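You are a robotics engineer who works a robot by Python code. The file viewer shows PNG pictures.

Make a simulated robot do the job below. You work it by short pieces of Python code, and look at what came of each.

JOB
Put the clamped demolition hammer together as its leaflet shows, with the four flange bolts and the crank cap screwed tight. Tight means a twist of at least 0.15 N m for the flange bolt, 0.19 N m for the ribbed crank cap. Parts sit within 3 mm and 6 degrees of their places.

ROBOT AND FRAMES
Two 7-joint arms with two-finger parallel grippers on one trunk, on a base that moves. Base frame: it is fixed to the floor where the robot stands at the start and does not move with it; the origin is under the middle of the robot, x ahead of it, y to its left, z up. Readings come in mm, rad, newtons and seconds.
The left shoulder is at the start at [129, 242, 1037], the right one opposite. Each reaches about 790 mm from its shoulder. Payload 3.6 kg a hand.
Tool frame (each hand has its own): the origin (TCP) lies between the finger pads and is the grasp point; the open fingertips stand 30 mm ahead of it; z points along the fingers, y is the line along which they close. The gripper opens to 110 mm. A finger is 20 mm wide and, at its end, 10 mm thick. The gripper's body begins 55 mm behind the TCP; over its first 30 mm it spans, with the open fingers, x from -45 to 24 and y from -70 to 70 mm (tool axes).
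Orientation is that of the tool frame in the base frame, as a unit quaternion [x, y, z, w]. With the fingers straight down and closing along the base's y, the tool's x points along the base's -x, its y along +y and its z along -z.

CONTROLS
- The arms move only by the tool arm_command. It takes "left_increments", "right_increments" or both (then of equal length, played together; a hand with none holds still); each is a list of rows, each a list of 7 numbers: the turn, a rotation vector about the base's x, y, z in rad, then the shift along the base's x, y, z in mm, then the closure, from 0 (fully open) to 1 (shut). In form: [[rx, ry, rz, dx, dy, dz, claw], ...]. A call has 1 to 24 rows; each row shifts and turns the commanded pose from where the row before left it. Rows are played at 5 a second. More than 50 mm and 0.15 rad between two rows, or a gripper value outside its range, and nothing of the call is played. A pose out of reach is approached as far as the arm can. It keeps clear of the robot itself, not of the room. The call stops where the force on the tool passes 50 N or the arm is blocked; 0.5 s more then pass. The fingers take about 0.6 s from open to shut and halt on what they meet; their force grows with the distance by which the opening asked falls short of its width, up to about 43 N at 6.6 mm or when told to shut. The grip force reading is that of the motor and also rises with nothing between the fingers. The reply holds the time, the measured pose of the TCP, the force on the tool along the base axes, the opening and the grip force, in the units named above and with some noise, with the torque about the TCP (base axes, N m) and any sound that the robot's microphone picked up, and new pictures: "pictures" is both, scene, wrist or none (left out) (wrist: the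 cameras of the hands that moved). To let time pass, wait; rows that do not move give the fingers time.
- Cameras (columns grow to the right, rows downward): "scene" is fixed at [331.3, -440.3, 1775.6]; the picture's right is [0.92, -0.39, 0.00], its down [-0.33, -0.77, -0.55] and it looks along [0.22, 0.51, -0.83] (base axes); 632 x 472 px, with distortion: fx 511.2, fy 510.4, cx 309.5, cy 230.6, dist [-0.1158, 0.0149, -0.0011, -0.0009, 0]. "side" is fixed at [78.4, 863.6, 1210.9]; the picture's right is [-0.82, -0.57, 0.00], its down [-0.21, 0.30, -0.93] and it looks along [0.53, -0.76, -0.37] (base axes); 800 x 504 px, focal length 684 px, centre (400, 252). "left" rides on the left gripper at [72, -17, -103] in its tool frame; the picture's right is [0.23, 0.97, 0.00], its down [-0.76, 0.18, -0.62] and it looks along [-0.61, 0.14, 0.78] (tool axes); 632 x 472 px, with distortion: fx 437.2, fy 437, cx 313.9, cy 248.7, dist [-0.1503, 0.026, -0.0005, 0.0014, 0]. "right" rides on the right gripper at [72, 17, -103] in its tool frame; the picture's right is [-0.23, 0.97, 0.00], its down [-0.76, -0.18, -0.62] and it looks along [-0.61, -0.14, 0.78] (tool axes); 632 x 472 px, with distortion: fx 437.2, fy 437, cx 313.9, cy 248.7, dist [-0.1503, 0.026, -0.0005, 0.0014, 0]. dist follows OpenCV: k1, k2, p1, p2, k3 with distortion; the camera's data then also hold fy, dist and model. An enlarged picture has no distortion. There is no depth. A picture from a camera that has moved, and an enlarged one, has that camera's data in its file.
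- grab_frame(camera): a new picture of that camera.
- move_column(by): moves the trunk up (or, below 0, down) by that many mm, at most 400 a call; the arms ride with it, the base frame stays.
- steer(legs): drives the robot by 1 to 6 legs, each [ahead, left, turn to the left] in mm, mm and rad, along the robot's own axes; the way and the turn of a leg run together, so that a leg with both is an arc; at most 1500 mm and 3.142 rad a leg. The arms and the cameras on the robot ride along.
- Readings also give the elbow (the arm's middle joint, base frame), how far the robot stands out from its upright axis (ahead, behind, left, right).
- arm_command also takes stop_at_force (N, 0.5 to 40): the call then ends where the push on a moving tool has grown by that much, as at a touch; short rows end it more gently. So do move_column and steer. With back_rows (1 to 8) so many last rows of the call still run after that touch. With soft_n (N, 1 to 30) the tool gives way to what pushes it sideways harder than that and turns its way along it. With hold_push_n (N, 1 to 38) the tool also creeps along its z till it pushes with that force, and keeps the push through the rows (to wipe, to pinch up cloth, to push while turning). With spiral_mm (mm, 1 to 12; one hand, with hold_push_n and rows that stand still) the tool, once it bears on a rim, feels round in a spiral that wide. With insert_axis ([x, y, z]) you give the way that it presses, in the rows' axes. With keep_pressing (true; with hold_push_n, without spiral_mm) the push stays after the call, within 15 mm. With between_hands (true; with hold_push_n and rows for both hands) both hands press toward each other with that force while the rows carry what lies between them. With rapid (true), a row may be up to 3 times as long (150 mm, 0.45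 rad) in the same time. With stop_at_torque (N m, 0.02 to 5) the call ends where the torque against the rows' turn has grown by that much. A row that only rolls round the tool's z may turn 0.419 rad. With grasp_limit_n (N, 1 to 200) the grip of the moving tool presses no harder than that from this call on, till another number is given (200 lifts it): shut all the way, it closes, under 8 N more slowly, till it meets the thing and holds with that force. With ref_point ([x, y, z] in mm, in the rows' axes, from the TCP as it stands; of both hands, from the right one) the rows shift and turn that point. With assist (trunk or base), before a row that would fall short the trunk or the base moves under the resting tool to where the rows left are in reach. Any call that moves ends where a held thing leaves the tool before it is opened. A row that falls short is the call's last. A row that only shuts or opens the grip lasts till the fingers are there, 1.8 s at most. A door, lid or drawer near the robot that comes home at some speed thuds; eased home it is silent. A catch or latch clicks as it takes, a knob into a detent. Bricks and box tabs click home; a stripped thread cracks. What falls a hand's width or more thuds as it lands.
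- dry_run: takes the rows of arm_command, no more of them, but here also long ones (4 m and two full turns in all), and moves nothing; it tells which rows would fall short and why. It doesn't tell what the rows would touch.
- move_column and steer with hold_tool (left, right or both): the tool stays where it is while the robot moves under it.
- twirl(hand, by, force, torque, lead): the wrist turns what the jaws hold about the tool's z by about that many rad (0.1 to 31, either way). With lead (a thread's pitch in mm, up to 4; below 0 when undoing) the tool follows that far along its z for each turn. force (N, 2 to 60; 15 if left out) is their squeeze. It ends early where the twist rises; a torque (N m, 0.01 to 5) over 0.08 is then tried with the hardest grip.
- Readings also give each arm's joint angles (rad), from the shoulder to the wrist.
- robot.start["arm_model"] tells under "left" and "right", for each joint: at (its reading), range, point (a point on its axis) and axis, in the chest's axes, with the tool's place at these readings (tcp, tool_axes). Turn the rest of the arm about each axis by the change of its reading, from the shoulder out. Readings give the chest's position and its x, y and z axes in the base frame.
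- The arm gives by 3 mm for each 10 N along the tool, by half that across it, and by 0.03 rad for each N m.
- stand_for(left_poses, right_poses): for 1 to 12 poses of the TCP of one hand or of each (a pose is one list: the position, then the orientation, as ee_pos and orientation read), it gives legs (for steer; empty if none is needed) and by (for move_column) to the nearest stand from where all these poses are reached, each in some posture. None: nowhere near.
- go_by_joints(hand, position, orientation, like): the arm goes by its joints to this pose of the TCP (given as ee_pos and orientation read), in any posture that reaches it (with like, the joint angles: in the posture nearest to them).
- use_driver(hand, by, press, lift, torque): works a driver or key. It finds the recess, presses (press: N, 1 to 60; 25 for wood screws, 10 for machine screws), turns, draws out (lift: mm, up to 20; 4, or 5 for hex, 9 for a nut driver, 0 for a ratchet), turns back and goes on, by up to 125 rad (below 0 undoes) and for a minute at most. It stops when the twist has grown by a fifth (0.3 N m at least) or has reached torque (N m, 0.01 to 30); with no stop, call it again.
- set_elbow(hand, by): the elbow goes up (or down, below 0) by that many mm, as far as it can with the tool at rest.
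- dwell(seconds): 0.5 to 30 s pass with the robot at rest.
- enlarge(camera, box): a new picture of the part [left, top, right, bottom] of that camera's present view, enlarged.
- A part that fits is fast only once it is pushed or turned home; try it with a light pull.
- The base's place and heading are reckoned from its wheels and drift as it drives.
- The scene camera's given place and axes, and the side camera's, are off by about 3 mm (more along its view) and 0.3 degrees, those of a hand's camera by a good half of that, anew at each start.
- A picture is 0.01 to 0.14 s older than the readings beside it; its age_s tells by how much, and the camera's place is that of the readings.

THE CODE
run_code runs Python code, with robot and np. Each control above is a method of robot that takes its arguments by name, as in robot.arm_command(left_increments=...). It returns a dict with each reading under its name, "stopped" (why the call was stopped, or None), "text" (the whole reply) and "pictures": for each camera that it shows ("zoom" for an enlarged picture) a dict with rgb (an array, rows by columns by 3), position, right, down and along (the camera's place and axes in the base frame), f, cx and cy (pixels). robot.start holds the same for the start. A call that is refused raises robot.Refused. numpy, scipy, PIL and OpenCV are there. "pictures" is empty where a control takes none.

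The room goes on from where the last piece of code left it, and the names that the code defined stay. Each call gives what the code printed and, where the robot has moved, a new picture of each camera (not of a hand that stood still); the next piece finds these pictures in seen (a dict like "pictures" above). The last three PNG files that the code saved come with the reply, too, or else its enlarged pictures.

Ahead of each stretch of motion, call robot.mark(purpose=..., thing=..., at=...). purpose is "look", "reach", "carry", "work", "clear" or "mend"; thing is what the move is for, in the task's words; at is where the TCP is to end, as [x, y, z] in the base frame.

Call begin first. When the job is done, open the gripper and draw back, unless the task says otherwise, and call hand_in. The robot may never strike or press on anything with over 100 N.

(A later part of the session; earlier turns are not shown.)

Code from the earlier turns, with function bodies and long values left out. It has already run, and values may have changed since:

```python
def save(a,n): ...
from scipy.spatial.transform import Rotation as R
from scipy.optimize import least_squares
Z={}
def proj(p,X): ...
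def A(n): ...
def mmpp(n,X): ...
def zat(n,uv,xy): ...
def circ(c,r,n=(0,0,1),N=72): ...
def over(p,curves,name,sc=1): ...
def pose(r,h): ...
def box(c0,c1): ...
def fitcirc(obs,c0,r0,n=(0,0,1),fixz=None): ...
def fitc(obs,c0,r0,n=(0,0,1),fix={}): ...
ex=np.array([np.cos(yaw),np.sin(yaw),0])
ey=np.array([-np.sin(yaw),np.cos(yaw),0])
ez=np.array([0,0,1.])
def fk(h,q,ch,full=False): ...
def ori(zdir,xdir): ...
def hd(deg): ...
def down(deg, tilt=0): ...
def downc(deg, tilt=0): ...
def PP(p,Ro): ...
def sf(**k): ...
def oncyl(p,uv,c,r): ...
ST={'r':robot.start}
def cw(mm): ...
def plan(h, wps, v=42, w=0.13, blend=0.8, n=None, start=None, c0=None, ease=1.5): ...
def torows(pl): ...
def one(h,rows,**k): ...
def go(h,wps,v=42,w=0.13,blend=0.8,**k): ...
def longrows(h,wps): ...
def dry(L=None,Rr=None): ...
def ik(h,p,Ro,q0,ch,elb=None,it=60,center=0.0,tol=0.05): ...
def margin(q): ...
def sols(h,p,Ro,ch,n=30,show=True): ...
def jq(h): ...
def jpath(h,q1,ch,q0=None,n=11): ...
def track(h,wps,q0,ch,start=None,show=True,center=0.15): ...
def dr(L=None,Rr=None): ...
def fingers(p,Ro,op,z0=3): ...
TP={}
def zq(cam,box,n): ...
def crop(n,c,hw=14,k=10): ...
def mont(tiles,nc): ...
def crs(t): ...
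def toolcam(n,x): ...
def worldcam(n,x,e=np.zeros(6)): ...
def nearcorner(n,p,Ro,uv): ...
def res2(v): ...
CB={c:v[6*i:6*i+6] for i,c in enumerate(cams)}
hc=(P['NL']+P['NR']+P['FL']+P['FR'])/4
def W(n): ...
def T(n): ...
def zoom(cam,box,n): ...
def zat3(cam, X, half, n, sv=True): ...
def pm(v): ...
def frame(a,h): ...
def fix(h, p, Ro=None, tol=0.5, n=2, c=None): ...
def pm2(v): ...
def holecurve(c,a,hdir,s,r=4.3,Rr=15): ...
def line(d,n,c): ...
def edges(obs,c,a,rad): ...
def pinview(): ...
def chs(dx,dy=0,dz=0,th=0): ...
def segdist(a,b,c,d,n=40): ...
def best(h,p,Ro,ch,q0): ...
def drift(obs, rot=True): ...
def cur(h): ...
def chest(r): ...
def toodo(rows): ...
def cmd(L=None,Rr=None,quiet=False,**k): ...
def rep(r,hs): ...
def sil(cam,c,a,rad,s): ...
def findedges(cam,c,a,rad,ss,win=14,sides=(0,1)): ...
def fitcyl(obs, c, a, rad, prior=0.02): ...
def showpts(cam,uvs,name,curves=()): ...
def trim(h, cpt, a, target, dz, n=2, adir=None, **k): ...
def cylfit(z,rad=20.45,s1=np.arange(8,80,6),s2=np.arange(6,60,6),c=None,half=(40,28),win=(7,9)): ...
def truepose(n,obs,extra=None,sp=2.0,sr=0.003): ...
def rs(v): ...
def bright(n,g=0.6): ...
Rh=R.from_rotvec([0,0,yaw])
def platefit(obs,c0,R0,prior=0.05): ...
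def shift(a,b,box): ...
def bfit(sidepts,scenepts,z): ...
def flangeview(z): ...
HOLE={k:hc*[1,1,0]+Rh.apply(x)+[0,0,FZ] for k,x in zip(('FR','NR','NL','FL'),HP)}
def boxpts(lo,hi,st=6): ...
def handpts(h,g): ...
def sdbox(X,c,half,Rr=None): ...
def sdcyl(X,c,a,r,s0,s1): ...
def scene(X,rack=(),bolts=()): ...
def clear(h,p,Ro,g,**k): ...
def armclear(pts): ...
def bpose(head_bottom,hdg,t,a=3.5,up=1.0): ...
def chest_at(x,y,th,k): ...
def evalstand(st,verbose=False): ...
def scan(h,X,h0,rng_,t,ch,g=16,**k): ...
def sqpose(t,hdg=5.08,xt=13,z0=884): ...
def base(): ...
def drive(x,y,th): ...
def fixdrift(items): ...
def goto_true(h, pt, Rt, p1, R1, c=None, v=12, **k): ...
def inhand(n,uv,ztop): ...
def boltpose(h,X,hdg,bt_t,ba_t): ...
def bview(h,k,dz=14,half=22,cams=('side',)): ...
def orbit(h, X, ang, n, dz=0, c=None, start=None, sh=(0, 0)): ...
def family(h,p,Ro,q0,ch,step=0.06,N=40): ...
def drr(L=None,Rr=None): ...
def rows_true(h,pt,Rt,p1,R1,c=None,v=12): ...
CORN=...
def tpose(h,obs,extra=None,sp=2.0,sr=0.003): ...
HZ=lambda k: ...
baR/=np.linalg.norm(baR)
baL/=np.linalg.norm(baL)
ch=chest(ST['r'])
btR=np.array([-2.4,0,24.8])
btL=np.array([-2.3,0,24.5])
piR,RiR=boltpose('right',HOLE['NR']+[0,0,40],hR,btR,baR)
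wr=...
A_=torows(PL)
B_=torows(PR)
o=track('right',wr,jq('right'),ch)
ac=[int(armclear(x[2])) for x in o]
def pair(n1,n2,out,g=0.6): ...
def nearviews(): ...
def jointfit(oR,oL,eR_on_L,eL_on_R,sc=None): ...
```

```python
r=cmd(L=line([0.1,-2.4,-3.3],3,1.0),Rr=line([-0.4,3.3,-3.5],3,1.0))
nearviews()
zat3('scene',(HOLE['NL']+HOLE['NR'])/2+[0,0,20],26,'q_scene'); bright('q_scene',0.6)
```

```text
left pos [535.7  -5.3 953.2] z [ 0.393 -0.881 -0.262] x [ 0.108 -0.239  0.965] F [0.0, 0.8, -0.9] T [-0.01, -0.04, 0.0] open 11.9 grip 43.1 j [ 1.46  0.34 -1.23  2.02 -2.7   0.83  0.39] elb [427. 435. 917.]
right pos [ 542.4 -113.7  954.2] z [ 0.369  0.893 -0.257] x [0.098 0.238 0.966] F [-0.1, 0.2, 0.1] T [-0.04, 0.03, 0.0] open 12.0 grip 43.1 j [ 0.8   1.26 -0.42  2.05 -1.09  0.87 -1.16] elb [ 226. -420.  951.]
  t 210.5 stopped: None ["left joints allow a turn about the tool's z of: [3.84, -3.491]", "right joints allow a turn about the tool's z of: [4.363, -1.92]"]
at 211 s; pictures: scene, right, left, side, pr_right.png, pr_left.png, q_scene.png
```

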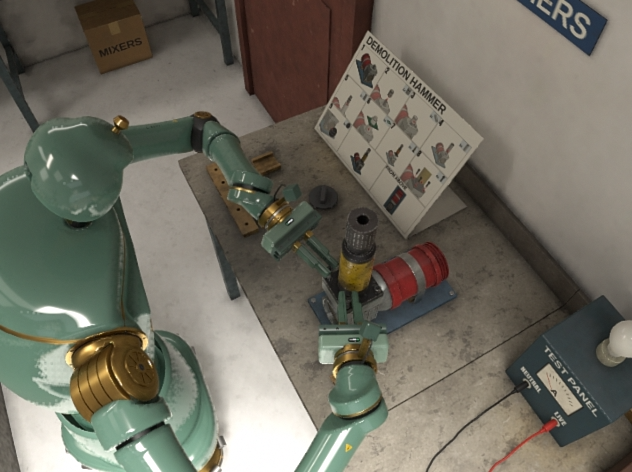

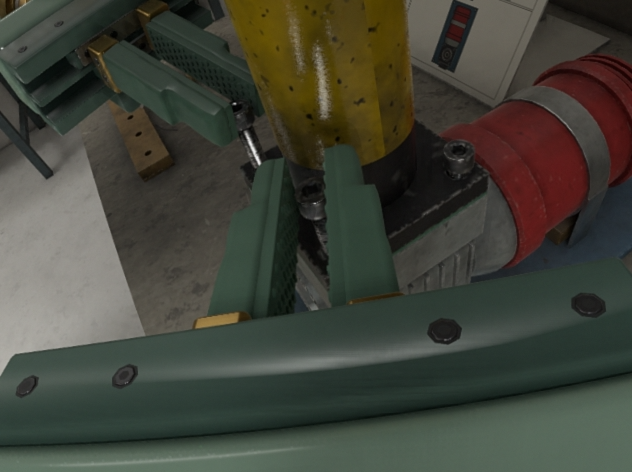

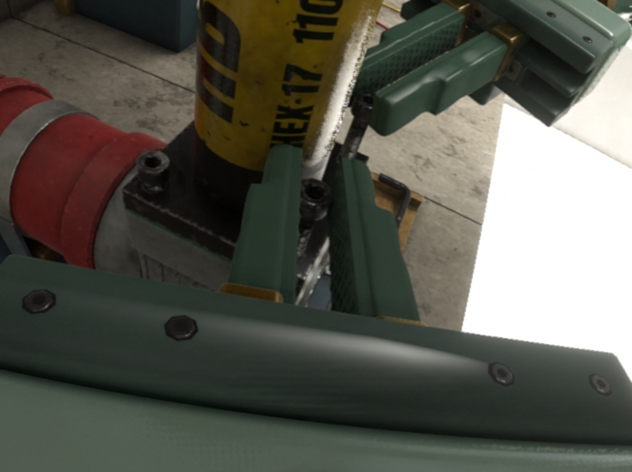

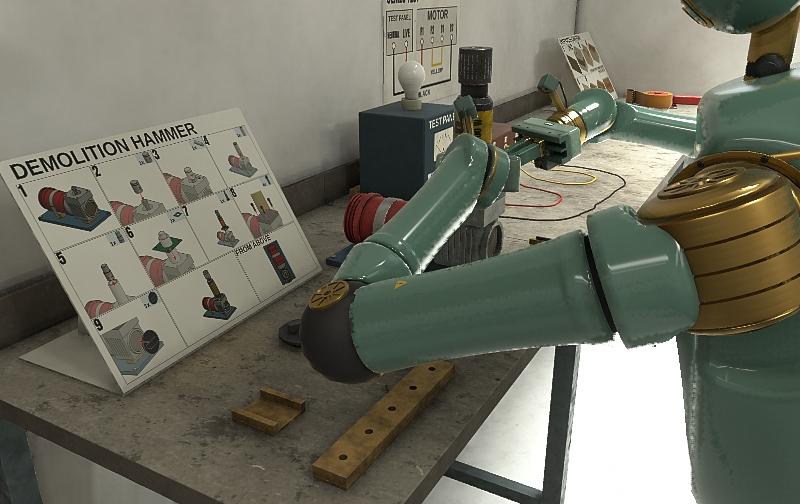

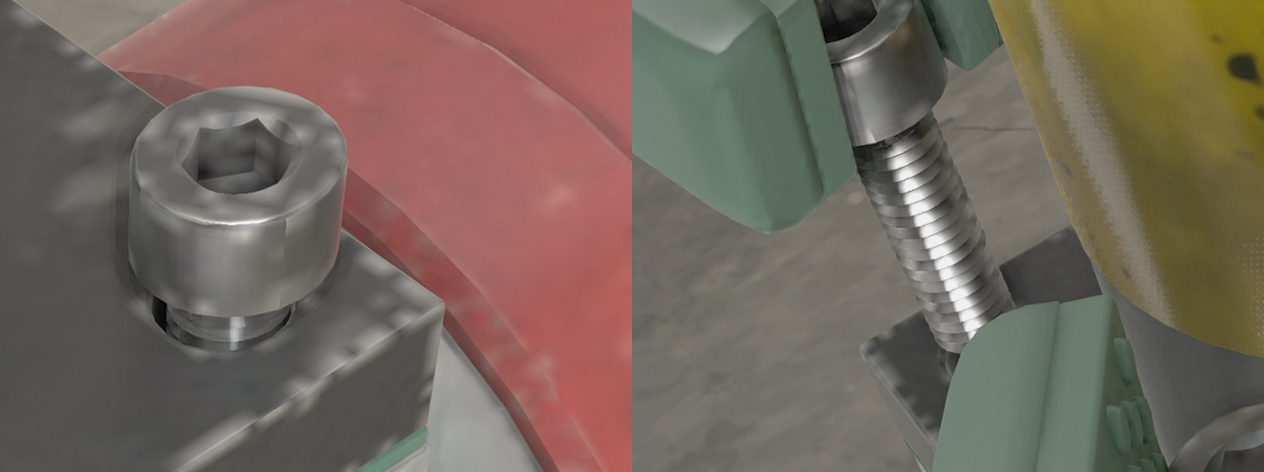

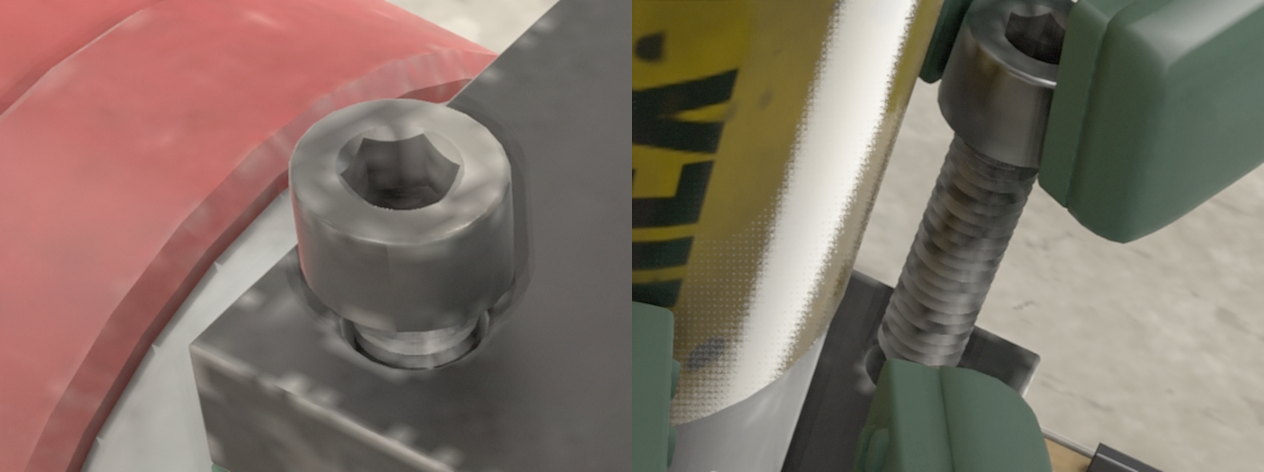

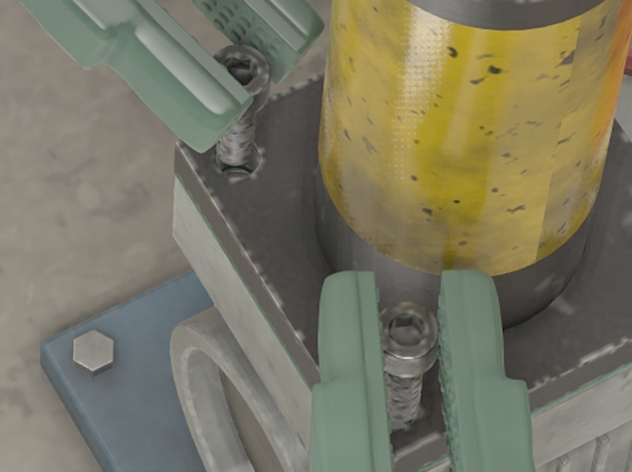

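```python
oR_,oL_=jointfit([('q1_right',(239,155.5),HOLE['FR']+[0.4,0,13.1]),('q1_right',(445,302),CORN['FR']),('q2_right',(227,347),CORN['NL'])],
 [('q1_left',(400,169),HOLE['FL']+[0,0,13.1]),('q1_left',(190,344),CORN['FL']),('q2_left',(409,357),CORN['NR'])],
 [(230,180),(301,116),(300,331),(380,298)],[(321,140),(404,178),(246,335),(330,352)],sc=[(241,67),(409,328),(237,160)])
```

```text
[ 0.97  -0.726 -0.425 -0.003  0.001  0.003  0.884  0.211  0.758 -0.001  0.002 -0.   ] [-0.9 -1.3  1.1  1.5 -0.7  1.   1.6  0.8 -0.  -0.4 -1.4 -0.6 -0.4 -1.2 -1.   0.4 -1.2  0.1  0.7 -1.5 -0.5  2.8 -1.   2. ]
right tip [-0.074 -0.627  1.903] [-0.003 -0.008 -1.   ] left tip [-0.523  0.373  2.231] [-0.003 -0.003 -1.   ]
at 211 s; pictures: none, as the robot has not moved
```

```python
zR=cur('right')[0][2]; zL=cur('left')[0][2]
r=cmd(L=line([0.4,-0.3,-1.0],1,1.0)+line([0,0,-24],8,1.0),Rr=line([0.1,0.5,-0.8],1,1.0)+line([0,0,-23.8],8,1.0),stop_at_force=4)
print('went',zL-cur('left')[0][2],zR-cur('right')[0][2])
nearviews()
zat3('scene',(HOLE['NL']+HOLE['NR'])/2+[0,0,20],26,'q_scene'); bright('q_scene',0.6)
```

```text
left pos [534.5  -7.  932. ] z [ 0.394 -0.881 -0.262] x [ 0.107 -0.239  0.965] F [-1.1, 0.7, -0.5] T [-0.01, 0.03, 0.0] open 11.9 grip 43.5 j [ 1.42  0.35 -1.26  2.   -2.74  0.79  0.4 ] elb [422. 434. 907.]
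right pos [ 541.  -114.2  932.9] z [ 0.366  0.895 -0.256] x [0.096 0.237 0.967] F [0.6, -0.2, 0.0] T [0.0, 0.03, -0.02] open 11.9 grip 43.0 j [ 0.74  1.25 -0.42  2.04 -1.08  0.84 -1.22] elb [ 223. -422.  943.]
  t 213.1 stopped: stopped in row 9 (right hand): the force on the tool changed by as much as was asked; the commanded pose now lies on the row's line, as far along as the tool got ["left joints allow a turn about the tool's z of: [3.84, -3.491]", "right joints allow a turn about the tool's z of: [4.538, -1.92]"]
went 21.200000000000045 21.300000000000068
at 213 s; pictures: scene, right, left, side, pr_right.png, pr_left.png, q_scene.png
```

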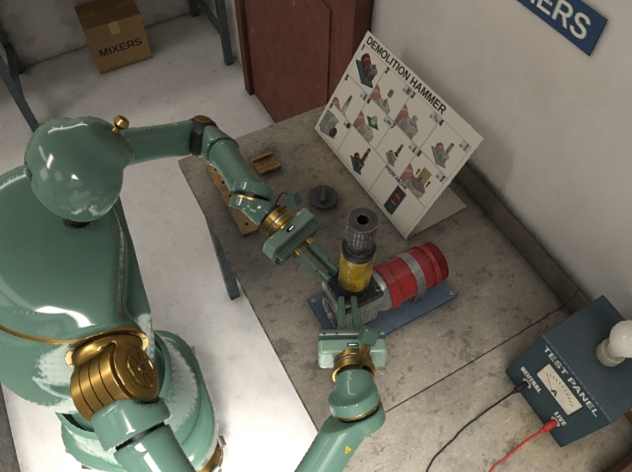

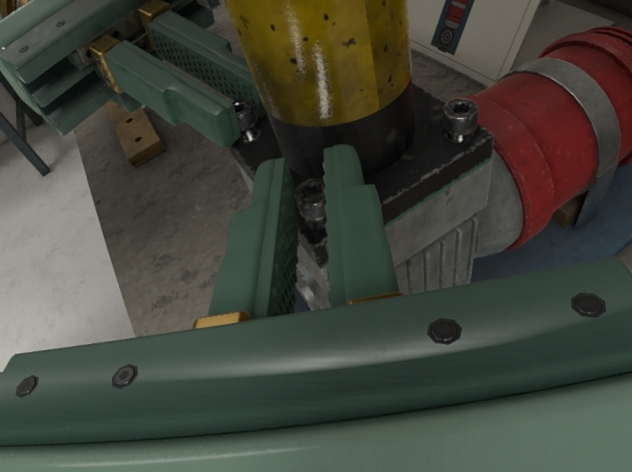

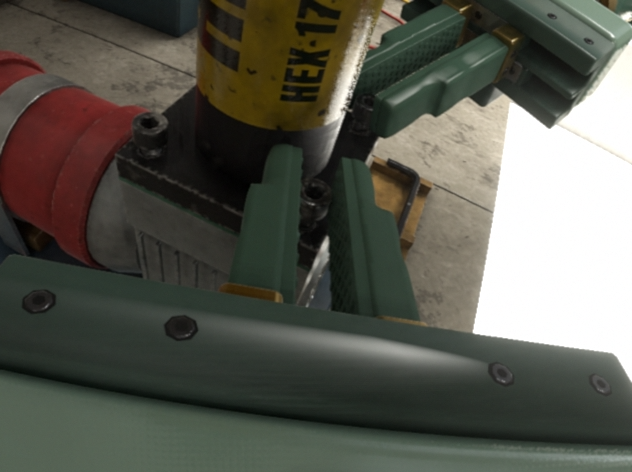

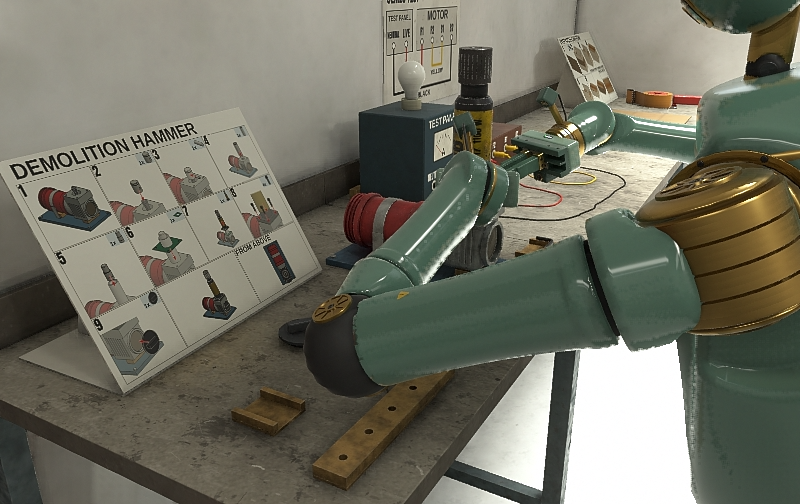

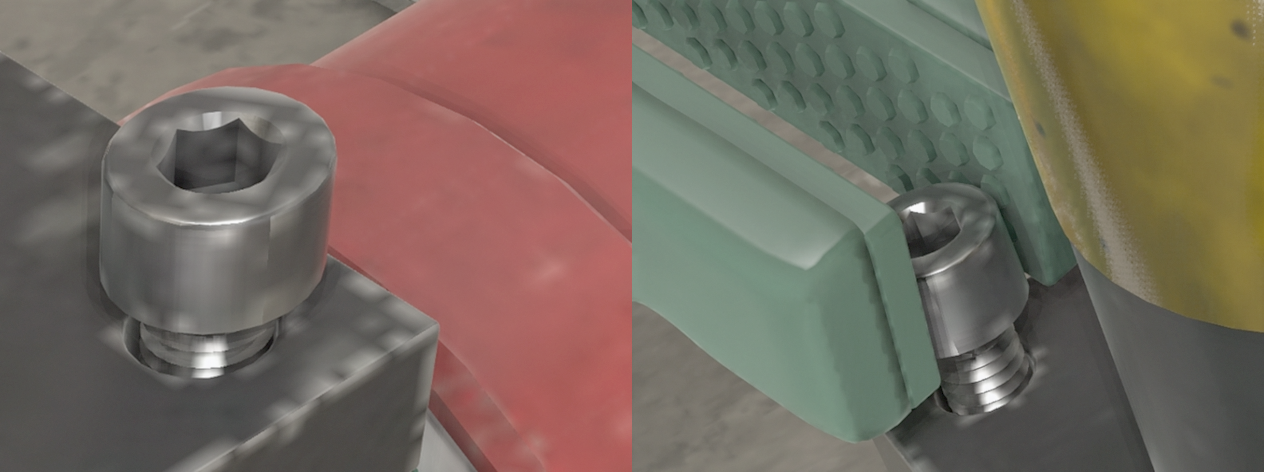

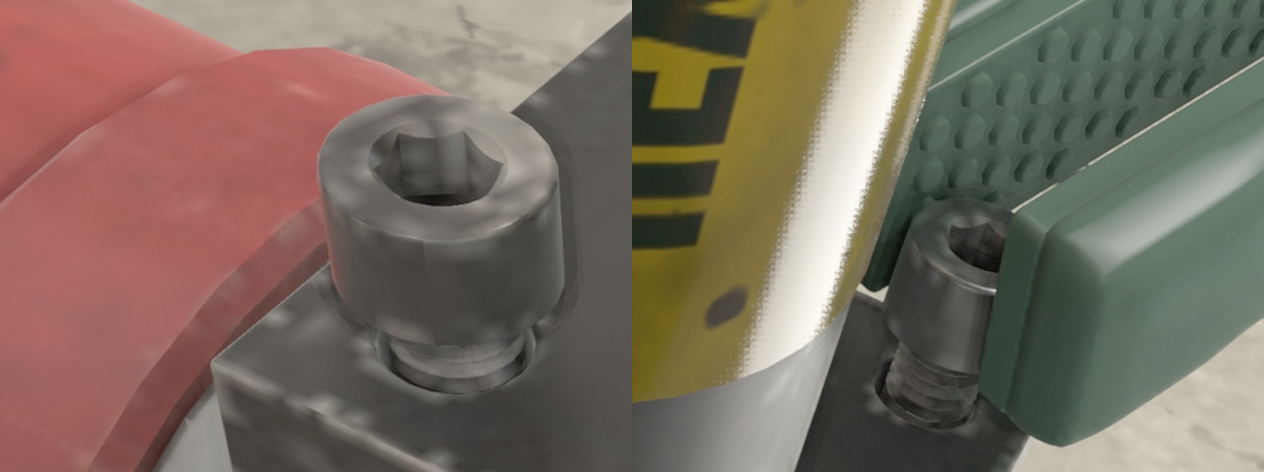

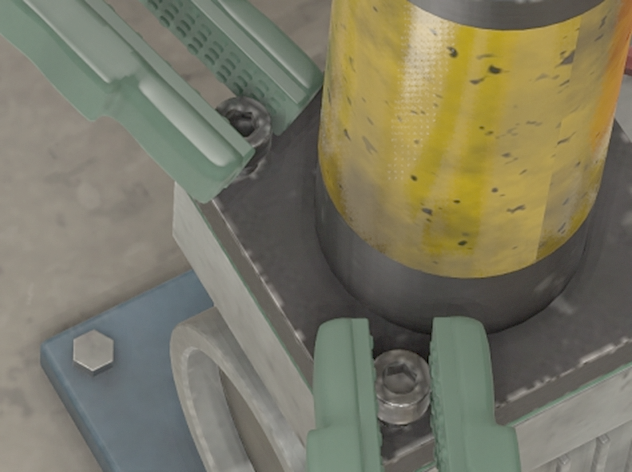

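```python
r=cmd(L=line([0,0,-3.3],3,1.0),Rr=line([0.3,0,-3.0],3,1.0),stop_at_force=5)
print('went',zL-cur('left')[0][2],zR-cur('right')[0][2])
nearviews()
```

```text
left pos [536.   -5.6 928.8] z [ 0.395 -0.882 -0.259] x [ 0.107 -0.236  0.966] F [1.3, -0.2, 2.6] T [-0.06, 0.01, 0.03] open 11.9 grip 42.9 j [ 1.41  0.35 -1.26  2.   -2.75  0.78  0.4 ] elb [420. 436. 904.]
right pos [ 542.6 -112.2  930.2] z [ 0.367  0.893 -0.259] x [0.098 0.24  0.966] F [1.8, -1.4, -1.2] T [-0.04, 0.0, -0.02] open 11.9 grip 43.0 j [ 0.74  1.24 -0.42  2.04 -1.08  0.84 -1.22] elb [ 225. -420.  943.]
  t 214.4 stopped: stopped in row 3 (right hand): the force on the tool changed by as much as was asked; the commanded pose now lies on the row's line, as far along as the tool got ["left joints allow a turn about the tool's z of: [3.84, -3.491]", "right joints allow a turn about the tool's z of: [4.538, -1.92]"]
went 24.40000000000009 24.0
at 214 s; pictures: scene, left, side, pr_right.png, pr_left.png
```

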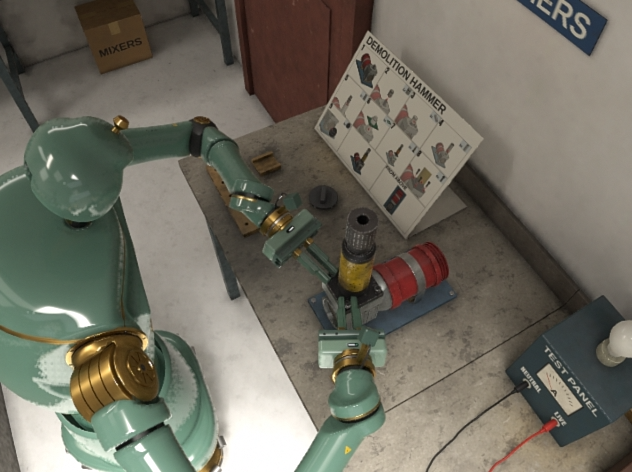

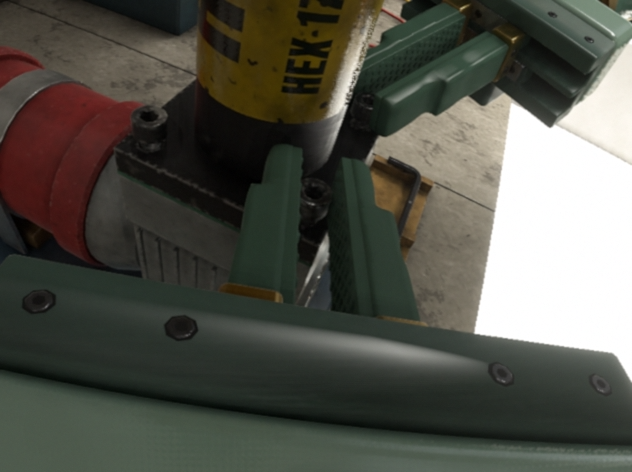

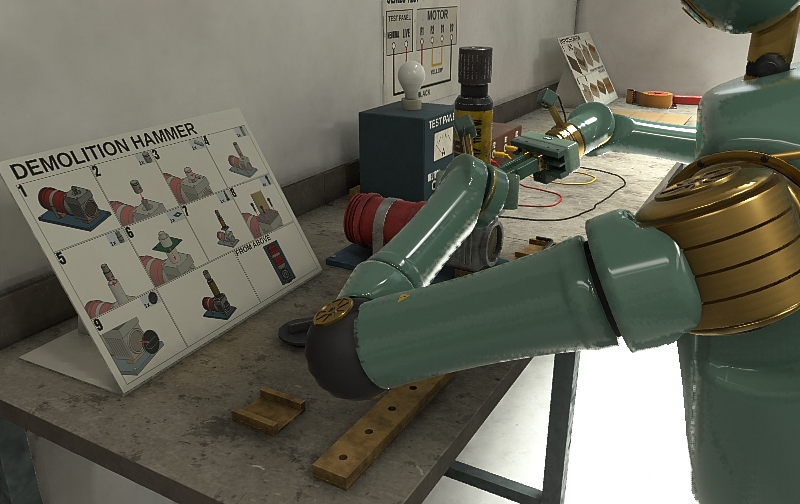

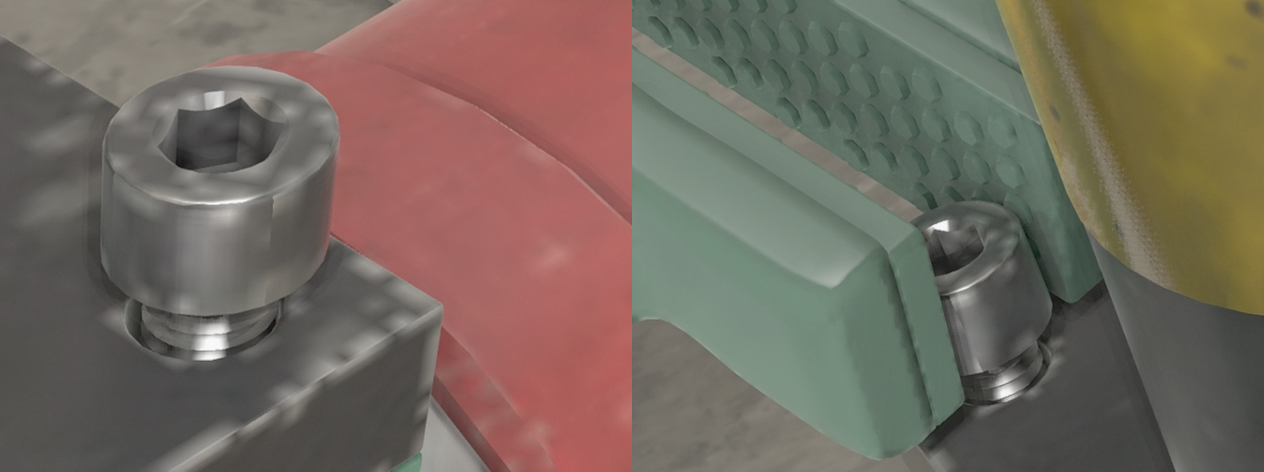

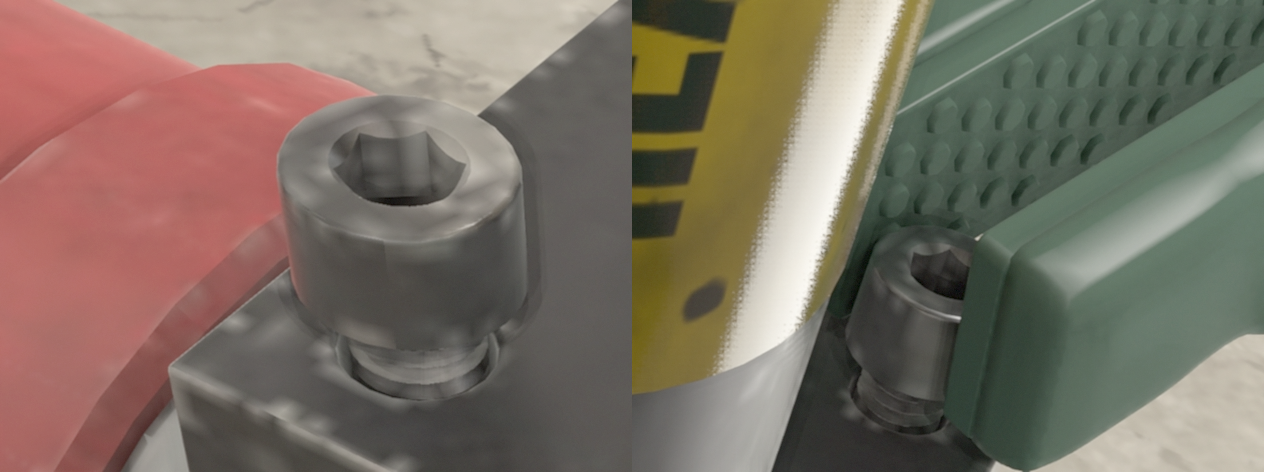

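```python
FZ=908.1; H0=np.array([hc[0],hc[1],FZ]); YAW=5.08
def hf(x,y,z): return H0+x*ex+y*ey+z*ez
def inh(X): return Rh.inv().apply(np.array(X)-H0)
RubL=downc(YAW-90,90); RubR=downc(YAW+90,90); G=88
ch=chest(ST['r']); pl_,Rl_=cur('left'); p,Ro=cur('right')
wl=[(pl_-25*hd(-66)+[0,0,3],None,cw(20),0.4),(hf(-8,84,17),RubL,cw(G-10),0.7),(hf(0,80,14),RubL,cw(G),0.4)]
wr=[(p-25*hd(68)+[0,0,3],None,cw(20),0.4),(hf(-8,-84,17),RubR,cw(G-10),0.7),(hf(0,-80,14),RubR,cw(G),0.4)]
PL=plan('left',wl,c0=cw(19)); PR=plan('right',wr,c0=cw(19)); A_=torows(PL); B_=torows(PR); print(len(A_),len(B_))
ALL=('FL','FR','NL','NR')
for h,P_ in(('left',PL),('right',PR)):
    print([clear(h,P_[0][i],P_[1][i],110*(1-P_[2][i]),bolts=ALL)[8:] for i in range(len(P_[0]))])
oL=track('left',wl+[(hf(-6,10,12.5),None,None),(hf(6,58,12.5),None,None)],jq('left'),ch); oR=track('right',wr+[(hf(6,-10,12.5),None,None),(hf(-6,-58,12.5),None,None)],jq('right'),ch)
print(min(armclear(x[2]) for x in oL),min(armclear(x[2]) for x in oR))
print(drr(A_+line(-70*ey,3,cw(G)),B_))
print(drr(None,B_+line(70*ey,3,cw(G))))
print(clear('left',hf(-6,10,12.5),RubL,G,bolts=ALL),clear('right',hf(6,-10,12.5),RubR,G,bolts=ALL))
```

```text
9 10
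[' barrel 4.8, NL 2.1; body housing 71', ' barrel 9.2, NL 2.2; body housing 75', ' barrel 21.3, housing 6.3; body housing 87', ' barrel 27.6, housing 10.3; body housing 94', ' barrel 26.2, housing 10.2; body housing 93', ' barrel 25.7, housing 10.2; body housing 93', ' barrel 27.3, housing 10.8; body housing 93', ' barrel 30.8, housing 11.8; body housing 95', ' barrel 36.0, housing 10.1; body housing 94', ' barrel 37.3, housing 8.1; body housing 92']
[' barrel 5.2, NR 1.6; body housing 69', ' barrel 10.0, NR 1.7; body housing 73', ' barrel 22.7, NR 7.6; body housing 86', ' barrel 28.1, housing 10.8; body housing 92', ' barrel 26.0, housing 10.1; body housing 90', ' barrel 25.1, housing 9.6; body housing 90', ' barrel 25.6, housing 9.6; body housing 90', ' barrel 27.5, housing 10.2; body housing 92', ' barrel 30.6, housing 11.6; body housing 94', ' barrel 35.4, housing 10.2; body housing 94', ' barrel 36.9, housing 8.1; body housing 92']
n 12 err 0.0 margin 0.13 maxstep 0.66 end [ 1.294  0.317 -1.119  1.584 -1.163  0.529 -1.201] elb [409. 430. 875.]
n 14 err 0.0 margin 0.47 maxstep 0.15 end [ 1.065  0.851 -0.609  1.397 -1.094  1.701 -1.927] elb [ 314. -349.  890.]
41.82142123328332 83.7002255350925
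every row is in reach
every row is in reach
fingers: barrel 9.0, FL -1.5; body housing 22 fingers: barrel 8.4, NR -1.5; body housing 22
at 214 s; pictures: scene, side
```

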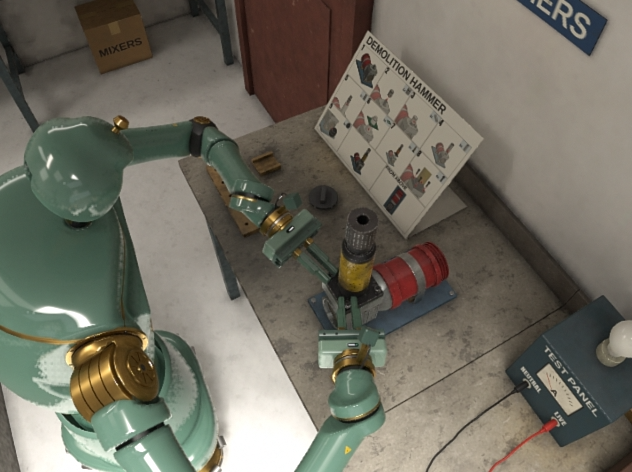

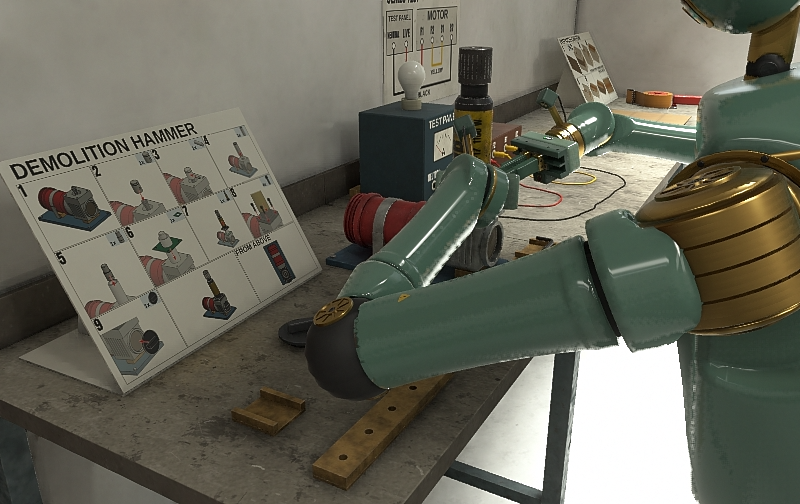

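```python
wl=[(pl_-25*hd(-66)+[0,0,3],None,cw(20),0.35),(hf(-8,85,17),RubL,cw(G-10),0.6),(hf(0,76,14),RubL,cw(G),0.4)]
wr=[(p-25*hd(68)+[0,0,3],None,cw(20),0.35),(hf(-8,-85,17),RubR,cw(G-10),0.7),(hf(0,-76,14),RubR,cw(G),0.4)]
A_=torows(plan('left',wl,c0=cw(19))); B_=torows(plan('right',wr,c0=cw(19)))
robot.mark(purpose='clear',thing='flange bolts',at=[float(x) for x in wr[0][0]])
cmd(L=[[0]*6+[cw(19)]],Rr=[[0]*6+[cw(19)]],quiet=True)
robot.mark(purpose='reach',thing='flange bolt heads',at=[float(x) for x in hf(0,76,14)])
r=cmd(L=A_,Rr=B_)
print(inh(cur('left')[0]),inh(cur('right')[0]))
zat3('right',hf(0,-33,8),135,'q_right'); bright('q_right',0.6)
zat3('left',hf(0,33,8),135,'q_left'); bright('q_left',0.6)
zat3('side',hf(0,20,8),30,'q_side'); bright('q_side',0.7)
```

```text
left pos [575.   19.  922.1] z [ 0.091 -0.996 -0.006] x [ 0.    -0.006  1.   ] F [0.3, 0.7, -0.1] T [0.01, -0.02, 0.02] open 88.4 grip 0.1 j [ 1.94  0.38 -2.    1.66 -1.94 -0.53  0.61] elb [ 444.  448. 1038.]
right pos [ 588.8 -131.9  921. ] z [-0.084  0.996  0.005] x [ 0.001 -0.005  1.   ] F [-0.6, -0.9, -0.4] T [-0.02, -0.06, -0.02] open 88.1 grip 0.1 j [ 1.09  0.85 -0.6   1.32 -1.12  1.78 -1.98] elb [ 318. -351.  895.]
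  t 217.7 stopped: None ["left joints allow a turn about the tool's z of: [4.189, -2.443]", "right joints allow a turn about the tool's z of: [5.236, -1.047]"]
[-0.455 75.999 14.   ] [ -0.025 -75.564  12.9  ]
at 218 s; pictures: scene, right, left, side, q_right.png, q_left.png, q_side.png
```

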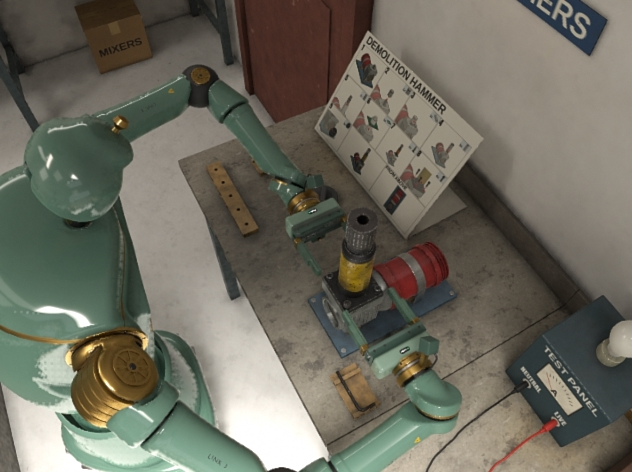

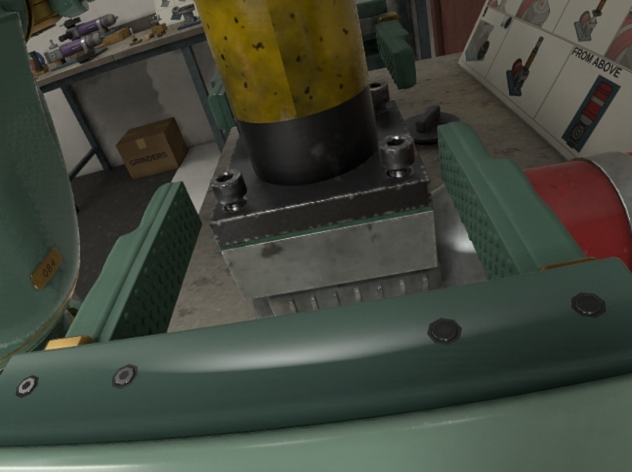

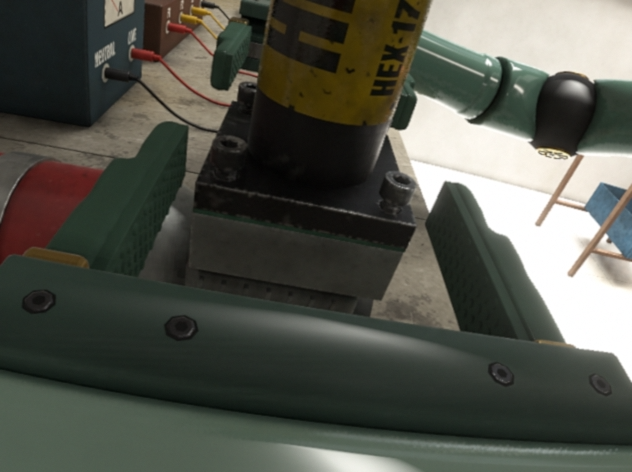

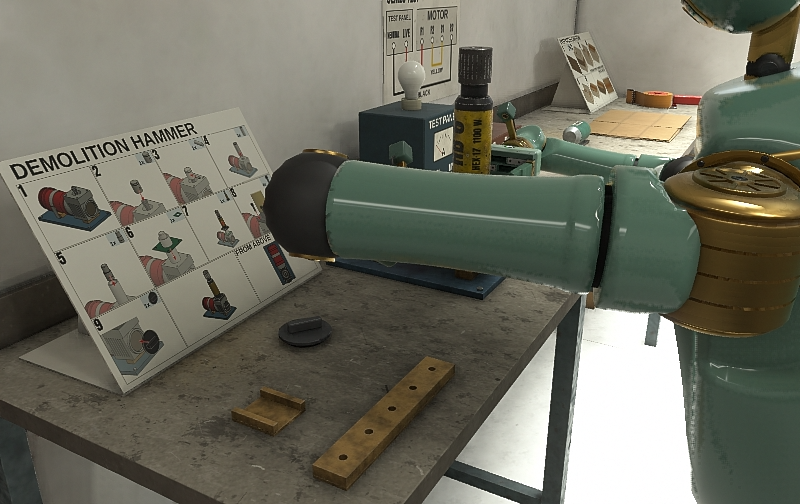

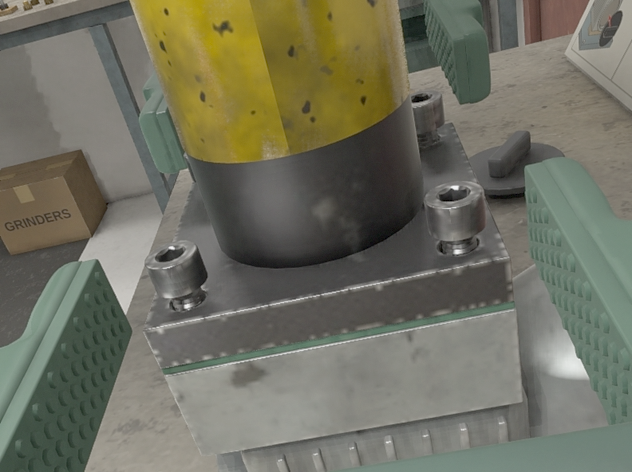

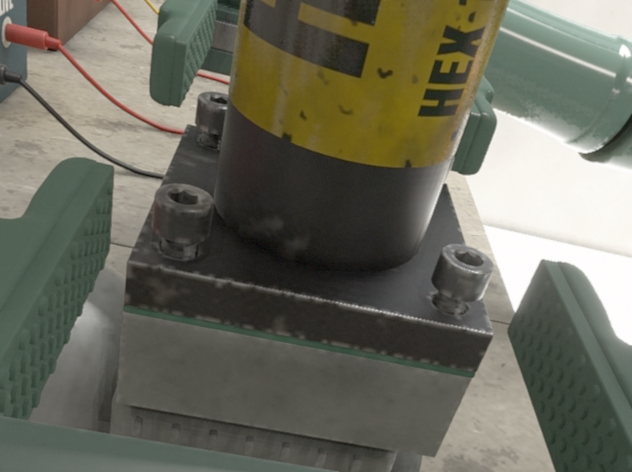

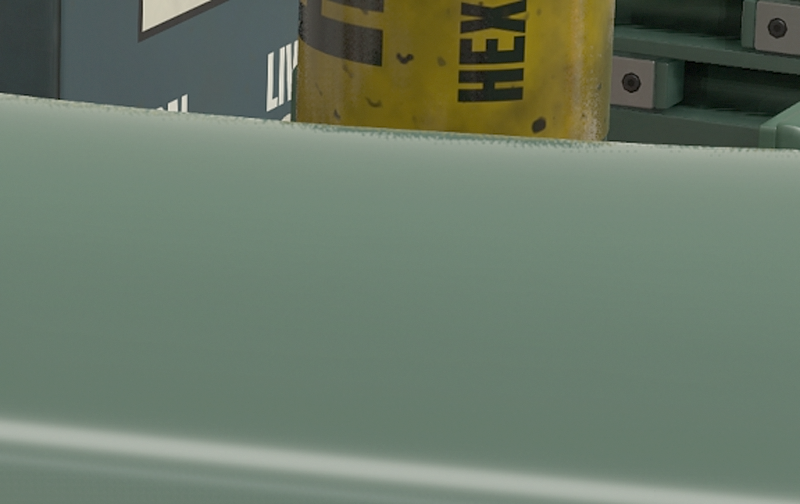

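```python
U=np.array([0,0,13.1])
ptR,RtR,eR=tpose('right',[('q_right',(172,256),HOLE['NR']+U),('q_right',(453,195),HOLE['FR']+U),('q_right',(144,331),CORN['NR']),('q_right',(511,259),CORN['FR']),('q_right',(453,123),CORN['FL'])])
ptL,RtL,eL=tpose('left',[('q_left',(184,199),HOLE['FL']+U),('q_left',(467,259),HOLE['NL']+U),('q_left',(127,263),CORN['FL']),('q_left',(493,334),CORN['NL']),('q_left',(188,125),CORN['FR'])])
print(inh(ptR),(RubR*RtR.inv()).as_rotvec(),inh(ptL),(RubL*RtL.inv()).as_rotvec())
for n,h,e,po,Rq in(('q_right','right',eR,ptL,RtL),('q_left','left',eL,ptR,RtR)):
    cam=worldcam(n,CB[h],e); cam['rgb']=np.clip(255*(cam['rgb']/255.)**0.6,0,255).astype(np.uint8)
    pp,RR_=(ptR,RtR) if h=='right' else (ptL,RtL)
    over(cam,[circ(HOLE[k]+U,6.5) for k in ALL]+fingers(pp,RR_,88.2)+fingers(po,Rq,88.2),'o_'+h,sc=2)
```

```text
pose error [ 1.459 -2.158  0.653] [-0.001 -0.002  0.002] res [-0.8 -1.3 -0.5 -0.1  0.8  1.4  0.5 -0.3 -0.1  0.4]
pose error [1.264 0.783 0.256] [ 0.    -0.005  0.002] res [ 1.8 -0.2 -1.  -0.8 -0.4 -0.5  0.3  1.7 -1.2 -0.2]
[  1.238 -77.843  13.553] [-0.004  0.001  0.003] [ 0.874 76.668 14.256] [-0.006  0.005 -0.004]
at 218 s; pictures: o_right.png, o_left.png
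```

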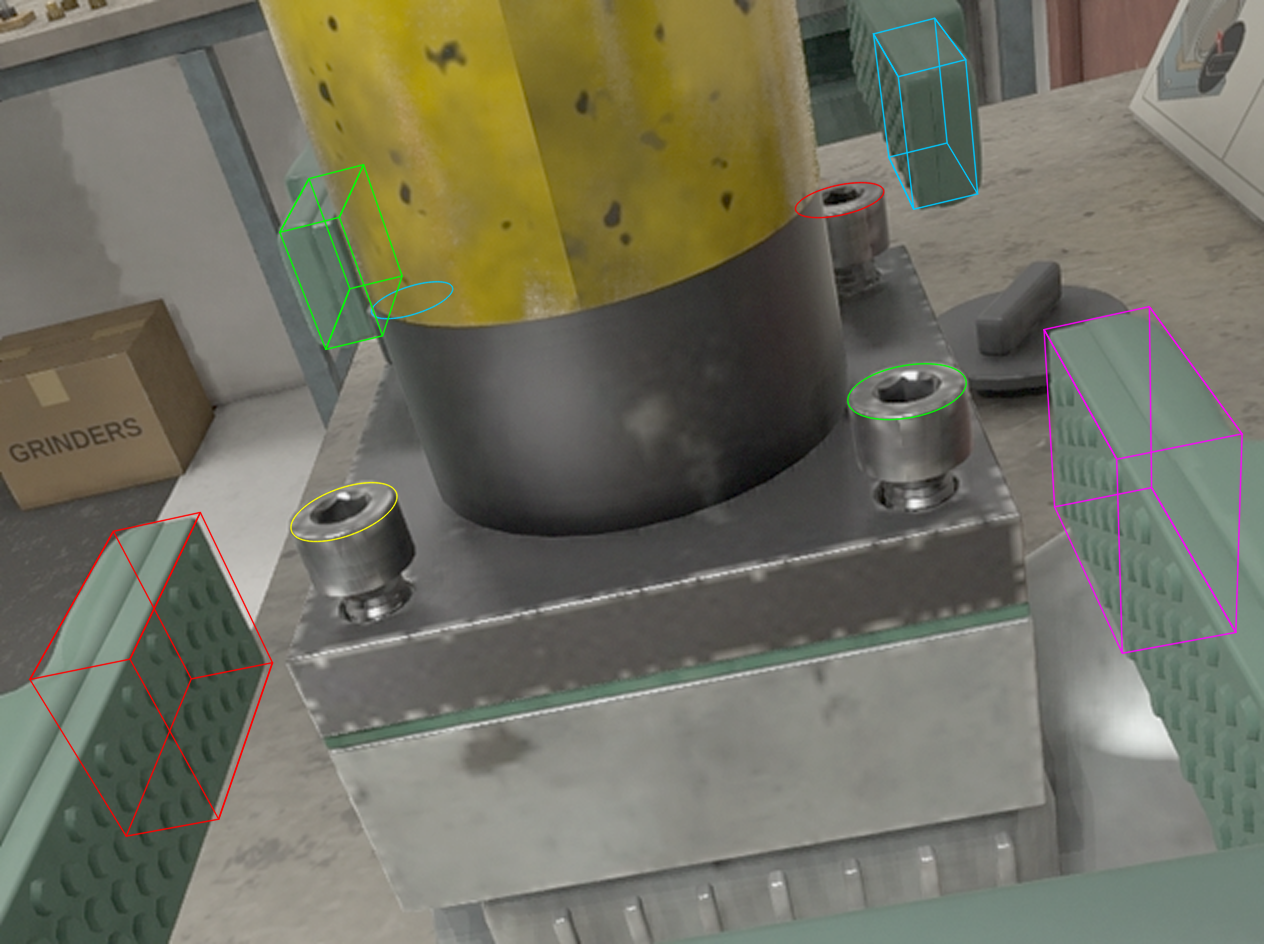

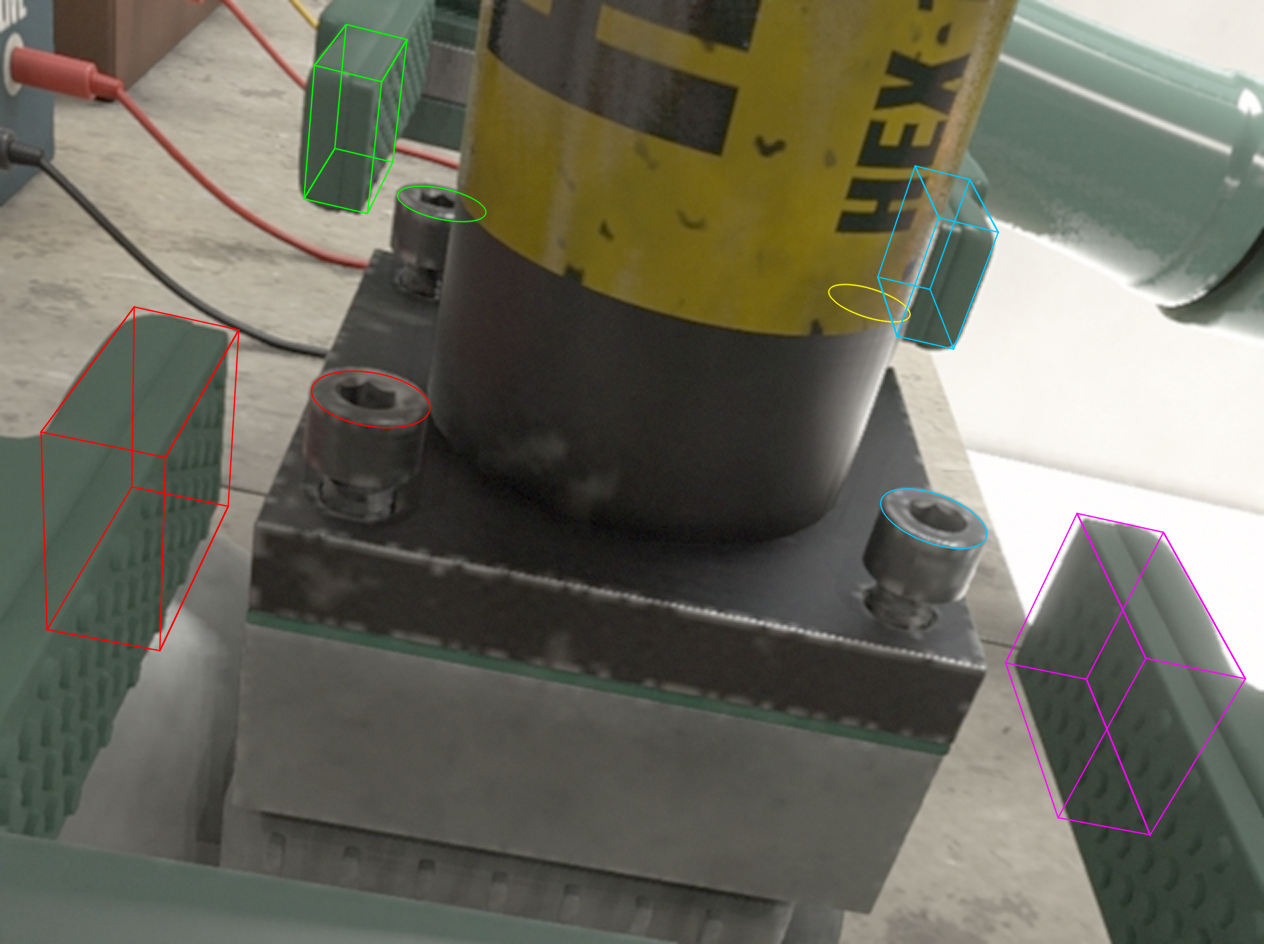

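```python
robot.mark(purpose='reach',thing='flange bolt heads',at=[float(x) for x in hf(-3,59,13.5)])
r=cmd(L=rows_true('left',ptL,RtL,hf(-2.8,59,13.5),RubL,cw(G),v=14),Rr=rows_true('right',ptR,RtR,hf(1.5,-60,13.5),RubR,cw(G),v=14))
print(inh(cur('left')[0]),inh(cur('right')[0]))
zat3('left',HOLE['FL']+[0,0,8],34,'b0_left',sv=False)
robot.mark(purpose='work',thing='far-left flange bolt',at=[float(x) for x in hf(-5,11,13.5)])
r=one('left',line([0,0,0],3,cw(G))+line(-47*ey,7,cw(G)),hold_push_n=6,insert_axis=-ex)
print(r['text'][:1500]); print(inh(cur('left')[0]))
zat3('left',HOLE['FL']+[0,0,8],34,'b1_left',sv=False); pair('b0_left','b1_left','pr_left')
zat3('right',HOLE['FL']+[0,0,8],40,'q_right'); bright('q_right',0.6)
```

```text
left pos [573.2   1.2 920.9] z [ 0.089 -0.996  0.002] x [0.004 0.002 1.   ] F [-0.1, -0.8, 0.2] T [0.02, 0.01, -0.02] open 88.4 grip 0.1 j [ 1.92  0.34 -1.97  1.63 -1.92 -0.51  0.58] elb [ 448.  439. 1034.]
right pos [ 586.5 -113.3  922.5] z [-0.085  0.996 -0.004] x [0.004 0.004 1.   ] F [0.3, 0.3, 0.3] T [0.02, 0.01, 0.0] open 88.1 grip 0.0 j [ 1.08  0.83 -0.6   1.37 -1.12  1.72 -1.92] elb [ 323. -347.  891.]
  t 218.8 stopped: None ["left joints allow a turn about the tool's z of: [4.189, -2.443]", "right joints allow a turn about the tool's z of: [5.236, -1.047]"]
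[-3.792 58.341 12.8  ] [ -0.7   -56.809  14.4  ]
left pos [575.7 -44.5 920.8] z [ 0.09  -0.996  0.001] x [0.005 0.001 1.   ] F [6.9, 2.6, -0.7] T [0.01, -0.02, -0.04] open 88.7 grip 3.2 j [ 1.88  0.22 -1.92  1.53 -1.89 -0.45  0.53] elb [ 460.  398. 1023.]
  t 221.1 stopped: None ["left joints allow a turn about the tool's z of: [4.189, -2.443]"]
t: 221.1
left_ee_pos: [577.5, -45.2, 920.8]
left_orientation: [0.525, -0.473, 0.523, 0.476]
left_wrist_force: [6.9, 2.6, -0.7]
left_ft_torque: [0.01, -0.02, -0.04]
left_opening: 88.7
left_finger_force: 3.2
left_joint angles: [1.876, 0.218, -1.925, 1.529, -1.892, -0.454, 0.532]
left_elbow: [460.4, 398.1, 1023.2]
right_ee_pos: [589.4, -114.1, 921.9]
right_orientation: [-0.477, -0.523, -0.473, 0.524]
right_wrist_force: [-0.2, -0.1, -0.3]
right_ft_torque: [-0.01, -0.05, -0.01]
right_opening: 88.1
right_finger_force: 0.1
right_joint angles: [1.075, 0.833, -0.597, 1.374, -1.121, 1.717, -1.922]
right_elbow: [323.4, -346.7, 890.7]
left joints allow a turn about the tool's z of: [4.189, -2.443]
trunk travel left (down, up): [-153.0, 610.0]
robot x, y, heading: [17.4, 112.7, 0.004]
stands out: [640.0, 309.0, 351.0, 536.0]
chest position: [130.3, 111.1, 1040.3]
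chest axes: [[0.9509, 0.0066, -0.3095], [-0.0069, 1.0, 0.0], [0.3095, 0.0021, 0.9509]]
[-5.35  12.675 12.7  ]
at 221 s; pictures: scene, right, left, side, pr_left.png, q_right.png
```

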